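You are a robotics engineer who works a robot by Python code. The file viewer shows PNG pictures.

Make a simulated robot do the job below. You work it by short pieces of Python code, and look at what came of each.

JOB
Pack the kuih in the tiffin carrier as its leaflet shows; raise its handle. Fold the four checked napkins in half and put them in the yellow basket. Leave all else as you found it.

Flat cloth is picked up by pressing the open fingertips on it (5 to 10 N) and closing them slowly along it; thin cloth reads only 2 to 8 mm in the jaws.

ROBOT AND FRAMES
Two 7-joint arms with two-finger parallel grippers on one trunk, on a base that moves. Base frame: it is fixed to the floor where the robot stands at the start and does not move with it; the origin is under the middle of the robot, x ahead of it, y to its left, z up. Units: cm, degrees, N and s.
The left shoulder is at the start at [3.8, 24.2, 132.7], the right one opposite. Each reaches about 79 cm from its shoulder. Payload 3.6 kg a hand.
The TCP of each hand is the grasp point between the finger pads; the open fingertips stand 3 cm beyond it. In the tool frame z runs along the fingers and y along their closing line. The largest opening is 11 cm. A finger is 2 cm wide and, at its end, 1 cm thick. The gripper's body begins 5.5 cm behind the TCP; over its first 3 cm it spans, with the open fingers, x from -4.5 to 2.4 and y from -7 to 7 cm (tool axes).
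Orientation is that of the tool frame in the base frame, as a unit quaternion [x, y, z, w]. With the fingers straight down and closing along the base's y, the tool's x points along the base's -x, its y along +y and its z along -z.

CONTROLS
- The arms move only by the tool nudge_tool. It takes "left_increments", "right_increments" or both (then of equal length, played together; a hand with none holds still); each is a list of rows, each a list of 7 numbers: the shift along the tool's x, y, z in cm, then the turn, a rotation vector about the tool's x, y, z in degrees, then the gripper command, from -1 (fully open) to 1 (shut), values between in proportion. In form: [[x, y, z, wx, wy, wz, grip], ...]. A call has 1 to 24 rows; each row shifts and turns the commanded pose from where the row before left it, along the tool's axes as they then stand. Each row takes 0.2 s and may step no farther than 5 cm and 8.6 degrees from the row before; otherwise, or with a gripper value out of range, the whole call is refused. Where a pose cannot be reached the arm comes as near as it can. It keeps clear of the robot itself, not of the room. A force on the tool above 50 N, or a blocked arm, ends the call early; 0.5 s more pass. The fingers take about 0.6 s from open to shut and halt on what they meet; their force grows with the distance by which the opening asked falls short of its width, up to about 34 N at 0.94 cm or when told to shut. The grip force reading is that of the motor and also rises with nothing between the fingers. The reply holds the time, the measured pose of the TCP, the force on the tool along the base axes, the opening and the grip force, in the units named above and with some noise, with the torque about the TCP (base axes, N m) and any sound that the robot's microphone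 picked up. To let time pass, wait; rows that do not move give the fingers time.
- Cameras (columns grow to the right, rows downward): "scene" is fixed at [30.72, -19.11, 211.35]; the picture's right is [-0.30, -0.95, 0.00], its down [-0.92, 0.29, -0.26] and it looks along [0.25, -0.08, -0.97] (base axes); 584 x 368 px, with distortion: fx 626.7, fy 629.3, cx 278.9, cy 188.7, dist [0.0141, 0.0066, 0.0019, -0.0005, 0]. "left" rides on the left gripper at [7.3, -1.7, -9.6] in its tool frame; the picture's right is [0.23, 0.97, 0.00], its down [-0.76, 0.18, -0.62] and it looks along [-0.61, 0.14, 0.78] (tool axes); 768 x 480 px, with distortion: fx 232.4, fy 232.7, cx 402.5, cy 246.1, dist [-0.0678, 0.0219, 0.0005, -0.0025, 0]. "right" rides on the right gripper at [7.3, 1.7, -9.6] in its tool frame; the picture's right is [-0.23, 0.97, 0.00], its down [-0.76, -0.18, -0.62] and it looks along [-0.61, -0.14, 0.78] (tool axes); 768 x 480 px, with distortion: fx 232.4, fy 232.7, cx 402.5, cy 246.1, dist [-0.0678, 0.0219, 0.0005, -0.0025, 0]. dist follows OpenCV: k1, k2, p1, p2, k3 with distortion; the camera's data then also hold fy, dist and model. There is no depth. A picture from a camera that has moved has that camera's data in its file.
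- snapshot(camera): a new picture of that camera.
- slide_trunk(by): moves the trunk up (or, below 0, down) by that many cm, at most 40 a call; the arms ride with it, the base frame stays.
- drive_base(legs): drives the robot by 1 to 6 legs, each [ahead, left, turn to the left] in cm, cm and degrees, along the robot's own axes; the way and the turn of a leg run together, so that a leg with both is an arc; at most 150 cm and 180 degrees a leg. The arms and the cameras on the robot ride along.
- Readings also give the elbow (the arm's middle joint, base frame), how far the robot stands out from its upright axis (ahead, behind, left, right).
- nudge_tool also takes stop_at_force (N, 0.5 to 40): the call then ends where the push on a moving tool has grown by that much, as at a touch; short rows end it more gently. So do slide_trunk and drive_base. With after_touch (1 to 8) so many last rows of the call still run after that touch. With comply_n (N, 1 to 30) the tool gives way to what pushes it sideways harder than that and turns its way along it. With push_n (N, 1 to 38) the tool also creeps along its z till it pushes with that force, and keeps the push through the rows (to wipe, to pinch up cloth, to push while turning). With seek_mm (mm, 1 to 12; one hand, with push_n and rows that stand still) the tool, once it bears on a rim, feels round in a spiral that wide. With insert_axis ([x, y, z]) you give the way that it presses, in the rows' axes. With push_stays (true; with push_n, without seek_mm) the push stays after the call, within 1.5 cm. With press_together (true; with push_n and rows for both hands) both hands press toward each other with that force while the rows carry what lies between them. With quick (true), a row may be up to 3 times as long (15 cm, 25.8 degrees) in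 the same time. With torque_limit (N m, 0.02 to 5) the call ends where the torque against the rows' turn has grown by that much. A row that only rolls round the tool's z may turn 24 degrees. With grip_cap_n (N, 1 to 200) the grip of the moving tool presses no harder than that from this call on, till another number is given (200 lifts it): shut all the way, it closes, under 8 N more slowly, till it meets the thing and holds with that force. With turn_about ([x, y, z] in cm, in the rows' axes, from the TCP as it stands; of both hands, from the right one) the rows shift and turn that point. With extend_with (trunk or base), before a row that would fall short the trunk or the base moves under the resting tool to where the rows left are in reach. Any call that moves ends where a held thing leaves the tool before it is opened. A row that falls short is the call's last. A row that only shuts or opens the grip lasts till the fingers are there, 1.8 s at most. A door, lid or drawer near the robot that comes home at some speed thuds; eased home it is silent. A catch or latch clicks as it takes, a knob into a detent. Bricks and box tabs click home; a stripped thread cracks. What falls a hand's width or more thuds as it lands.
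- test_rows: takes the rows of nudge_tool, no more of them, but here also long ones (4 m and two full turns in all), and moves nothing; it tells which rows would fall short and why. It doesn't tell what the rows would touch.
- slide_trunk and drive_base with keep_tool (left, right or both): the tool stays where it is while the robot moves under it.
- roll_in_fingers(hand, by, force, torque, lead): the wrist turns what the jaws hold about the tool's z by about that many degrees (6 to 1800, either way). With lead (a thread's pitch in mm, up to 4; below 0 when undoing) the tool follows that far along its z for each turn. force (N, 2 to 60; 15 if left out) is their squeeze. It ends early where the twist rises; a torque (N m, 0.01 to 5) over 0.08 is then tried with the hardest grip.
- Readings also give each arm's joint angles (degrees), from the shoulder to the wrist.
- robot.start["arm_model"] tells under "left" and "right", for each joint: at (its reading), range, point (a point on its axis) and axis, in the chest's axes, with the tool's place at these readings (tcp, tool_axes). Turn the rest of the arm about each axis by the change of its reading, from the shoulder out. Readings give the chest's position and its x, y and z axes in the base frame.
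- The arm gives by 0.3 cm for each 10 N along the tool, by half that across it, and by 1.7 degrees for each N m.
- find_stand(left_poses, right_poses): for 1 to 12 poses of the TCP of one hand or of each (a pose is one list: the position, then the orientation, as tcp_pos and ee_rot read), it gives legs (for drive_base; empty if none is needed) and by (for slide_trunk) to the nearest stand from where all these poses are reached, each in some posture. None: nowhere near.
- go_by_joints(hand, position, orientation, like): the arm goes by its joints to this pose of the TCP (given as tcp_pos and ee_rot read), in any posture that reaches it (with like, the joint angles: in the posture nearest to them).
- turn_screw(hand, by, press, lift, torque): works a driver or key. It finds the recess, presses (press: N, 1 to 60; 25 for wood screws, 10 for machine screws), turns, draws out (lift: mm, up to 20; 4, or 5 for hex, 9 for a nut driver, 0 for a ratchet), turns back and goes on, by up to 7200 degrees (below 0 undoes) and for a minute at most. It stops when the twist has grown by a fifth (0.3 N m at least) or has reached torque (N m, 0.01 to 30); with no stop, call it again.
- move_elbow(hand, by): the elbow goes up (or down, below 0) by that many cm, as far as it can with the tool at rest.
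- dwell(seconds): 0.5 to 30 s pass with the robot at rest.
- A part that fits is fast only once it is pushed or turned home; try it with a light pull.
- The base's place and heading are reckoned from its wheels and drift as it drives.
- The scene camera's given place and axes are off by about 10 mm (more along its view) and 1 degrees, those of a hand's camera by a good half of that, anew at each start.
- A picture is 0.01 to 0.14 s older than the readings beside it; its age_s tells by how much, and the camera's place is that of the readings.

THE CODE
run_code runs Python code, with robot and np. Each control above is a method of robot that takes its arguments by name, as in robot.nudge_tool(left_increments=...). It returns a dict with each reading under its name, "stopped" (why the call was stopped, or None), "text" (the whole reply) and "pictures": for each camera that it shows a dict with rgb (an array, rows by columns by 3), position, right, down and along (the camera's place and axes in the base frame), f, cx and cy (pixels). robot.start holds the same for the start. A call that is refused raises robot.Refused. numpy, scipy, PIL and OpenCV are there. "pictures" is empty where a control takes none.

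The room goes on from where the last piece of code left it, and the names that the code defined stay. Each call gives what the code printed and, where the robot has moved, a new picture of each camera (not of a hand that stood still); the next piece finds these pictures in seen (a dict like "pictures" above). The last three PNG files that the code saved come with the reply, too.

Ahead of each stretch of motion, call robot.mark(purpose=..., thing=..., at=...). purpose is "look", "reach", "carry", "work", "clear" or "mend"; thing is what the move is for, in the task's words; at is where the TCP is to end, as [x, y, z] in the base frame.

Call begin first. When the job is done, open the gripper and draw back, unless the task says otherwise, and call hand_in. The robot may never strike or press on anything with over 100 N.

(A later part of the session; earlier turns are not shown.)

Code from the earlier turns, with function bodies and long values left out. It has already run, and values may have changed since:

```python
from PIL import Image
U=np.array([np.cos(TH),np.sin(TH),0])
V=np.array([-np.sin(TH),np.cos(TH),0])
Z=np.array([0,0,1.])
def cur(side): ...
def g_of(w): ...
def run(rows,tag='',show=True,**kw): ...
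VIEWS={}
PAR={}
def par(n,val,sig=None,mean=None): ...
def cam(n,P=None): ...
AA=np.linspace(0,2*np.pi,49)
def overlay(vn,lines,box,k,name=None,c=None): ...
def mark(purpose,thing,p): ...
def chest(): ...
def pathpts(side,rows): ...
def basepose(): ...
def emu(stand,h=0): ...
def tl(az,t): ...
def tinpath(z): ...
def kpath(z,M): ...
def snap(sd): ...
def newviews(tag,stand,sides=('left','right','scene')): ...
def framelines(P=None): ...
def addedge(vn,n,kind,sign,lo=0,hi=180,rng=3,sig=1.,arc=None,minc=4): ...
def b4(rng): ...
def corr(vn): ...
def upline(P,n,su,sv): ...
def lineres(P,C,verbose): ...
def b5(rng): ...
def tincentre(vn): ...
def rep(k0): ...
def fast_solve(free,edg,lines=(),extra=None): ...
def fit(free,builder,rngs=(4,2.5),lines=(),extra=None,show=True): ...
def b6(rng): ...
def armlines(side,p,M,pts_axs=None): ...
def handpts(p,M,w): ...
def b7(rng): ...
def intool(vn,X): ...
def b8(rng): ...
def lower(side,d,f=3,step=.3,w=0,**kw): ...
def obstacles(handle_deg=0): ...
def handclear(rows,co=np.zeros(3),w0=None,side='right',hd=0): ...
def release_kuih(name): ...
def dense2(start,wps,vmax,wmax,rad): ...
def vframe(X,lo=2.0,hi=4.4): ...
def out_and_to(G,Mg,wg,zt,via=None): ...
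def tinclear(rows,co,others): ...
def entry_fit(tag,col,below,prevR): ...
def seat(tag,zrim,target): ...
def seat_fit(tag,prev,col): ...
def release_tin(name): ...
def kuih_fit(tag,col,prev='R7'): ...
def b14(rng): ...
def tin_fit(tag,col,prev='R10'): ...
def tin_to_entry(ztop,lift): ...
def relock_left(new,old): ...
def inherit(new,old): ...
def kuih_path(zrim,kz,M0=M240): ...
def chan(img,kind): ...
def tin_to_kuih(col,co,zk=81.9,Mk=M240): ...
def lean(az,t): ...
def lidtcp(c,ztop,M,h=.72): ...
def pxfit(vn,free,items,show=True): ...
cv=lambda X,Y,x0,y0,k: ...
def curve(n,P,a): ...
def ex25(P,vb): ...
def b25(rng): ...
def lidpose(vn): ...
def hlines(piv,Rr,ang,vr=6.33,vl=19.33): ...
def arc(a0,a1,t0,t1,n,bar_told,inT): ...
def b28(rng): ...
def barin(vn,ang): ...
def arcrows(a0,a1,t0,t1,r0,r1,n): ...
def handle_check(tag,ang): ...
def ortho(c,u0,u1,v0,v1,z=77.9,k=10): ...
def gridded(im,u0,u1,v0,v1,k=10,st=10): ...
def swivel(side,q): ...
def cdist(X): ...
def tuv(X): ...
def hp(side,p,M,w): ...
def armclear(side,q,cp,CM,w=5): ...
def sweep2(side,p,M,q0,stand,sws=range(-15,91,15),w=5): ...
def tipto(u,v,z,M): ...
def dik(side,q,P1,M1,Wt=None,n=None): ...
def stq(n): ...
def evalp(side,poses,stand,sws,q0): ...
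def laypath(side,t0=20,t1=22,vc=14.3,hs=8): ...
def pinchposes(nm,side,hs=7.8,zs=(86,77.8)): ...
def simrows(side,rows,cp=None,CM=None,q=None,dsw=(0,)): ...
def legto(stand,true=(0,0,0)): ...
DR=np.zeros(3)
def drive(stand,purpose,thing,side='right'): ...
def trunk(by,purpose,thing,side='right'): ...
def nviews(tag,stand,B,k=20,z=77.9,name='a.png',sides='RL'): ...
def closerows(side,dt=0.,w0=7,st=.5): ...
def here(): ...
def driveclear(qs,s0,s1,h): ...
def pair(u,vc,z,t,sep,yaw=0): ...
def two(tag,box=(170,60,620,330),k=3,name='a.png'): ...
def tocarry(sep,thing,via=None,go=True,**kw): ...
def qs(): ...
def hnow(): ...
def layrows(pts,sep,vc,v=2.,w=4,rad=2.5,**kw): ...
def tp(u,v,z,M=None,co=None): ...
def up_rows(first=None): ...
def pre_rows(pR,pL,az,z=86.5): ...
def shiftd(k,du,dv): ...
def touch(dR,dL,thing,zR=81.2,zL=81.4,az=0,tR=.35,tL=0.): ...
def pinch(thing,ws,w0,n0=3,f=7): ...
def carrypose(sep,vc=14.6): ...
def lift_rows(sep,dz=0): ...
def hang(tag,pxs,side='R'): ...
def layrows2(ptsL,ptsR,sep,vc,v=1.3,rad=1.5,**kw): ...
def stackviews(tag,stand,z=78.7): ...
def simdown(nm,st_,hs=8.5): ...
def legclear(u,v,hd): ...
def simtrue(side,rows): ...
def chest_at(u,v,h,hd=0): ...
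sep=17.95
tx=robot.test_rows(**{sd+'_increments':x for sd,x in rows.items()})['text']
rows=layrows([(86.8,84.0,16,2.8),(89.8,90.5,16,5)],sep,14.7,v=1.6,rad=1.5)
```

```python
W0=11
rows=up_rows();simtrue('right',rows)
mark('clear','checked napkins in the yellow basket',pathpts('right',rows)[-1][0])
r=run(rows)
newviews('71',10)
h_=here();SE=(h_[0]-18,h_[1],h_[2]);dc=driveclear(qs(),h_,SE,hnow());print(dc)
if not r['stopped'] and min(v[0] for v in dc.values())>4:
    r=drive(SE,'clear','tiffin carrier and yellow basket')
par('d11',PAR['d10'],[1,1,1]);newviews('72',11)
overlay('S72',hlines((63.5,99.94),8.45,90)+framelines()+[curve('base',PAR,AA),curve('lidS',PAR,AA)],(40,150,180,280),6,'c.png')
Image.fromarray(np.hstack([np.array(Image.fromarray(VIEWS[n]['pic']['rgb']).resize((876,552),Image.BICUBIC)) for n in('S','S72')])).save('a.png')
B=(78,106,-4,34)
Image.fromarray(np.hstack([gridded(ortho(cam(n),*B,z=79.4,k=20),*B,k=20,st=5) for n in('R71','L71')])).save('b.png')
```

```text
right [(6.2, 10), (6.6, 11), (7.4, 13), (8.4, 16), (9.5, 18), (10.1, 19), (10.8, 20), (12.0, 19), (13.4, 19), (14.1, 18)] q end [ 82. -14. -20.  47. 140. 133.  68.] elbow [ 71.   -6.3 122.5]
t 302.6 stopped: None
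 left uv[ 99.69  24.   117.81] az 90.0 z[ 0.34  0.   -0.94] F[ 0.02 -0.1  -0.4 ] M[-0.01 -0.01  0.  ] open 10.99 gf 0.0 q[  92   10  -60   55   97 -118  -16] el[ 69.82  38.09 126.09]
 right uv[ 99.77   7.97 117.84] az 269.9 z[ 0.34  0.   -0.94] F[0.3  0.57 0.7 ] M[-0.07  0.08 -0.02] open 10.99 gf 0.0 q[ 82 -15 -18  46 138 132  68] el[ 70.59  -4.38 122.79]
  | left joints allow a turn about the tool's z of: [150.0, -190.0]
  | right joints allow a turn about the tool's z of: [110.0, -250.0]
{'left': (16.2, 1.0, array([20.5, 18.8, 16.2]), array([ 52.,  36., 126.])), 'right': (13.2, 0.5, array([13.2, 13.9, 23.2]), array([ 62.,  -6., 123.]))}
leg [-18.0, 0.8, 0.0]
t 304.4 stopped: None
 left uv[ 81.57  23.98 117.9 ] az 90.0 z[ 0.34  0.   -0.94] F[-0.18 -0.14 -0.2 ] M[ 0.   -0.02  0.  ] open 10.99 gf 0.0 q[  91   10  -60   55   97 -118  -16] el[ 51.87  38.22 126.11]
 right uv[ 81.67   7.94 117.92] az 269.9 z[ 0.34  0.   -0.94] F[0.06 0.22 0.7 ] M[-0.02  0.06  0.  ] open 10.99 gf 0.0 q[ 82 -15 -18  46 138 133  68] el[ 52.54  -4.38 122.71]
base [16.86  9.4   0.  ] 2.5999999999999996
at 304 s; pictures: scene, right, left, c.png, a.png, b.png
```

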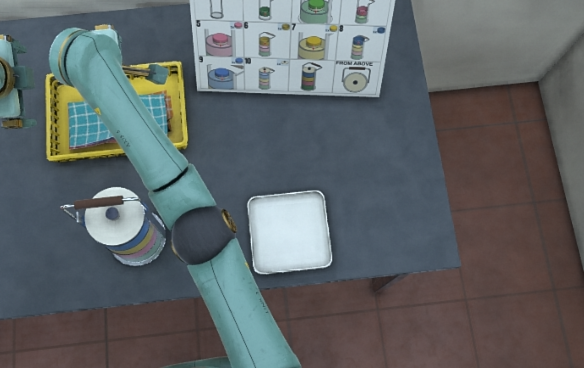

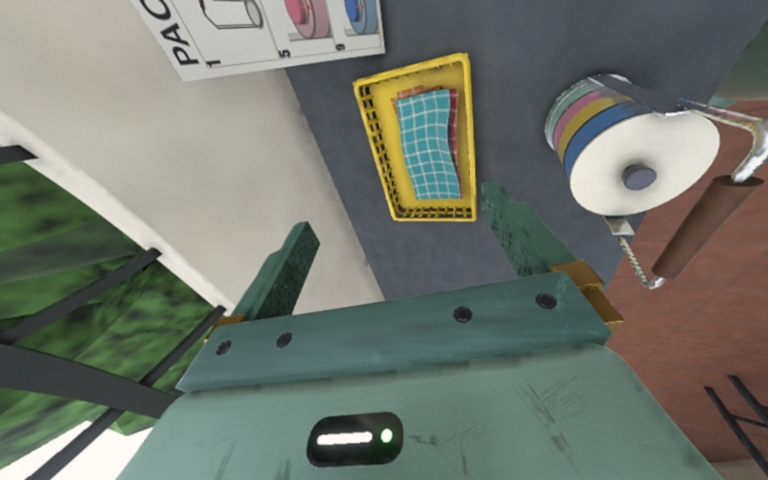

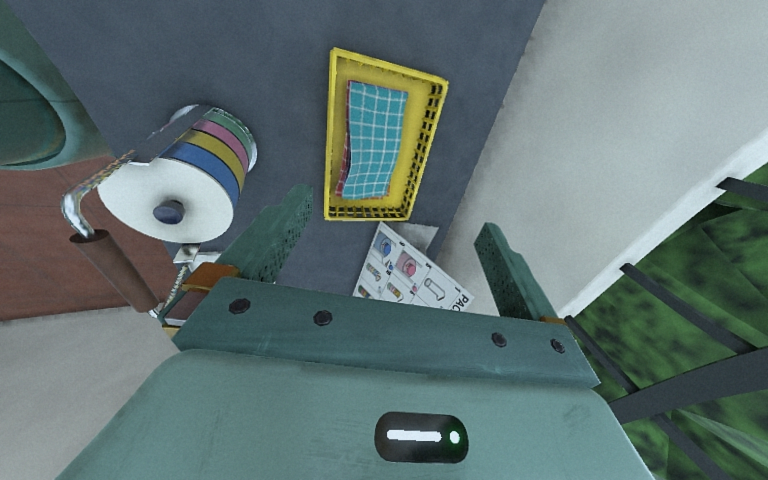

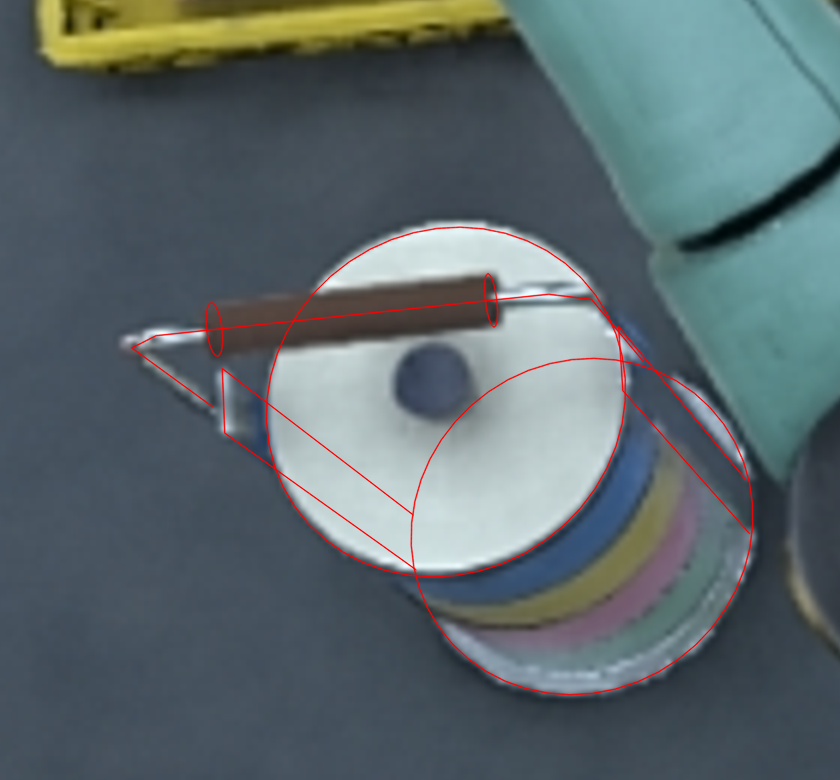

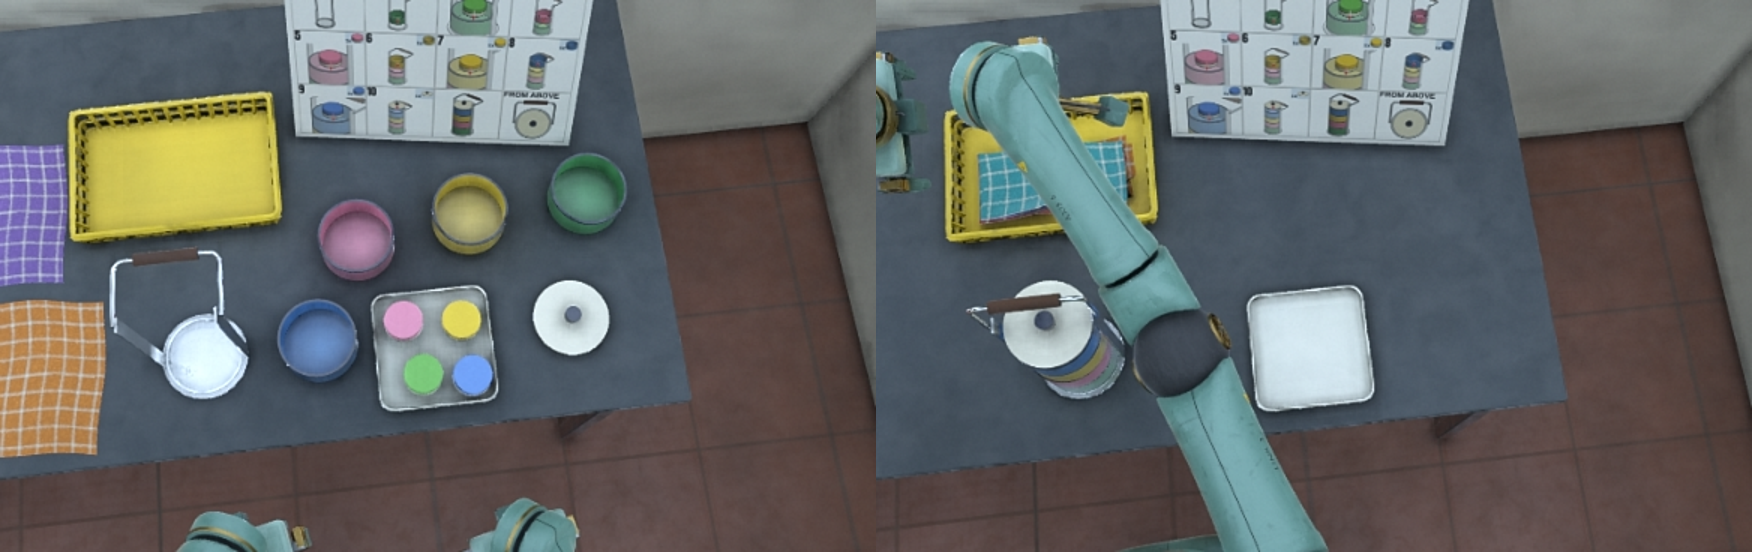

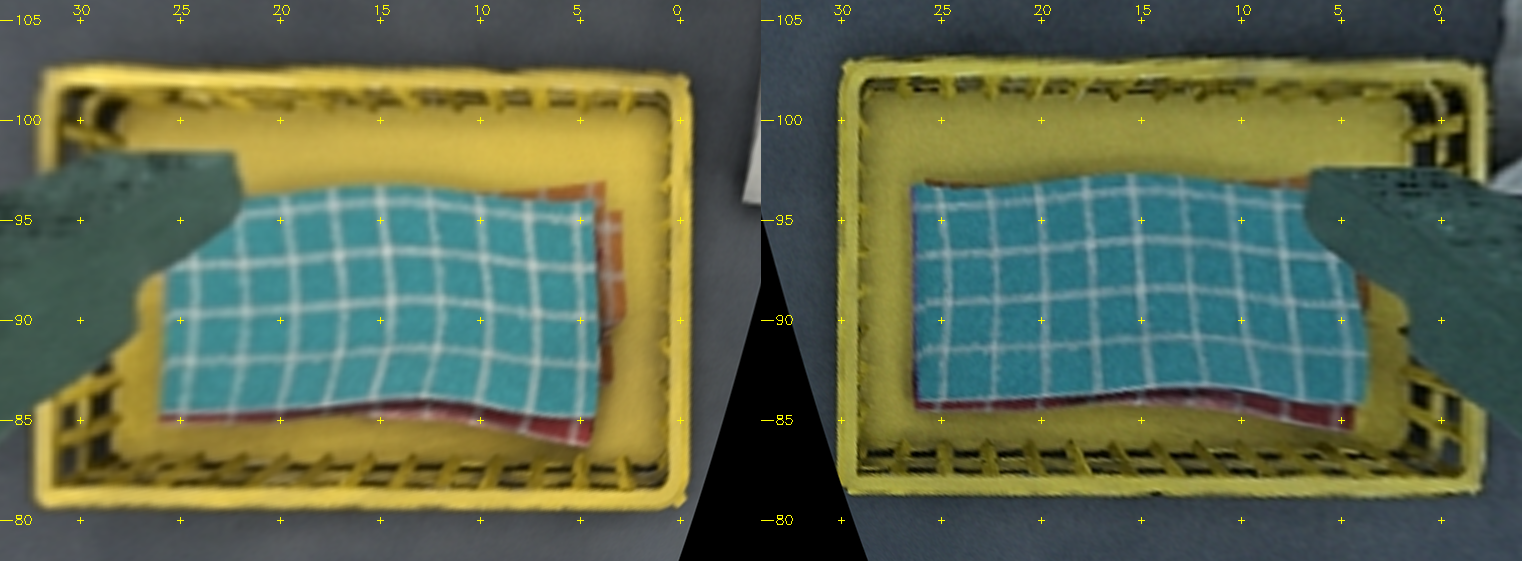

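Request:
hand_in()

```text
Handed in.
```

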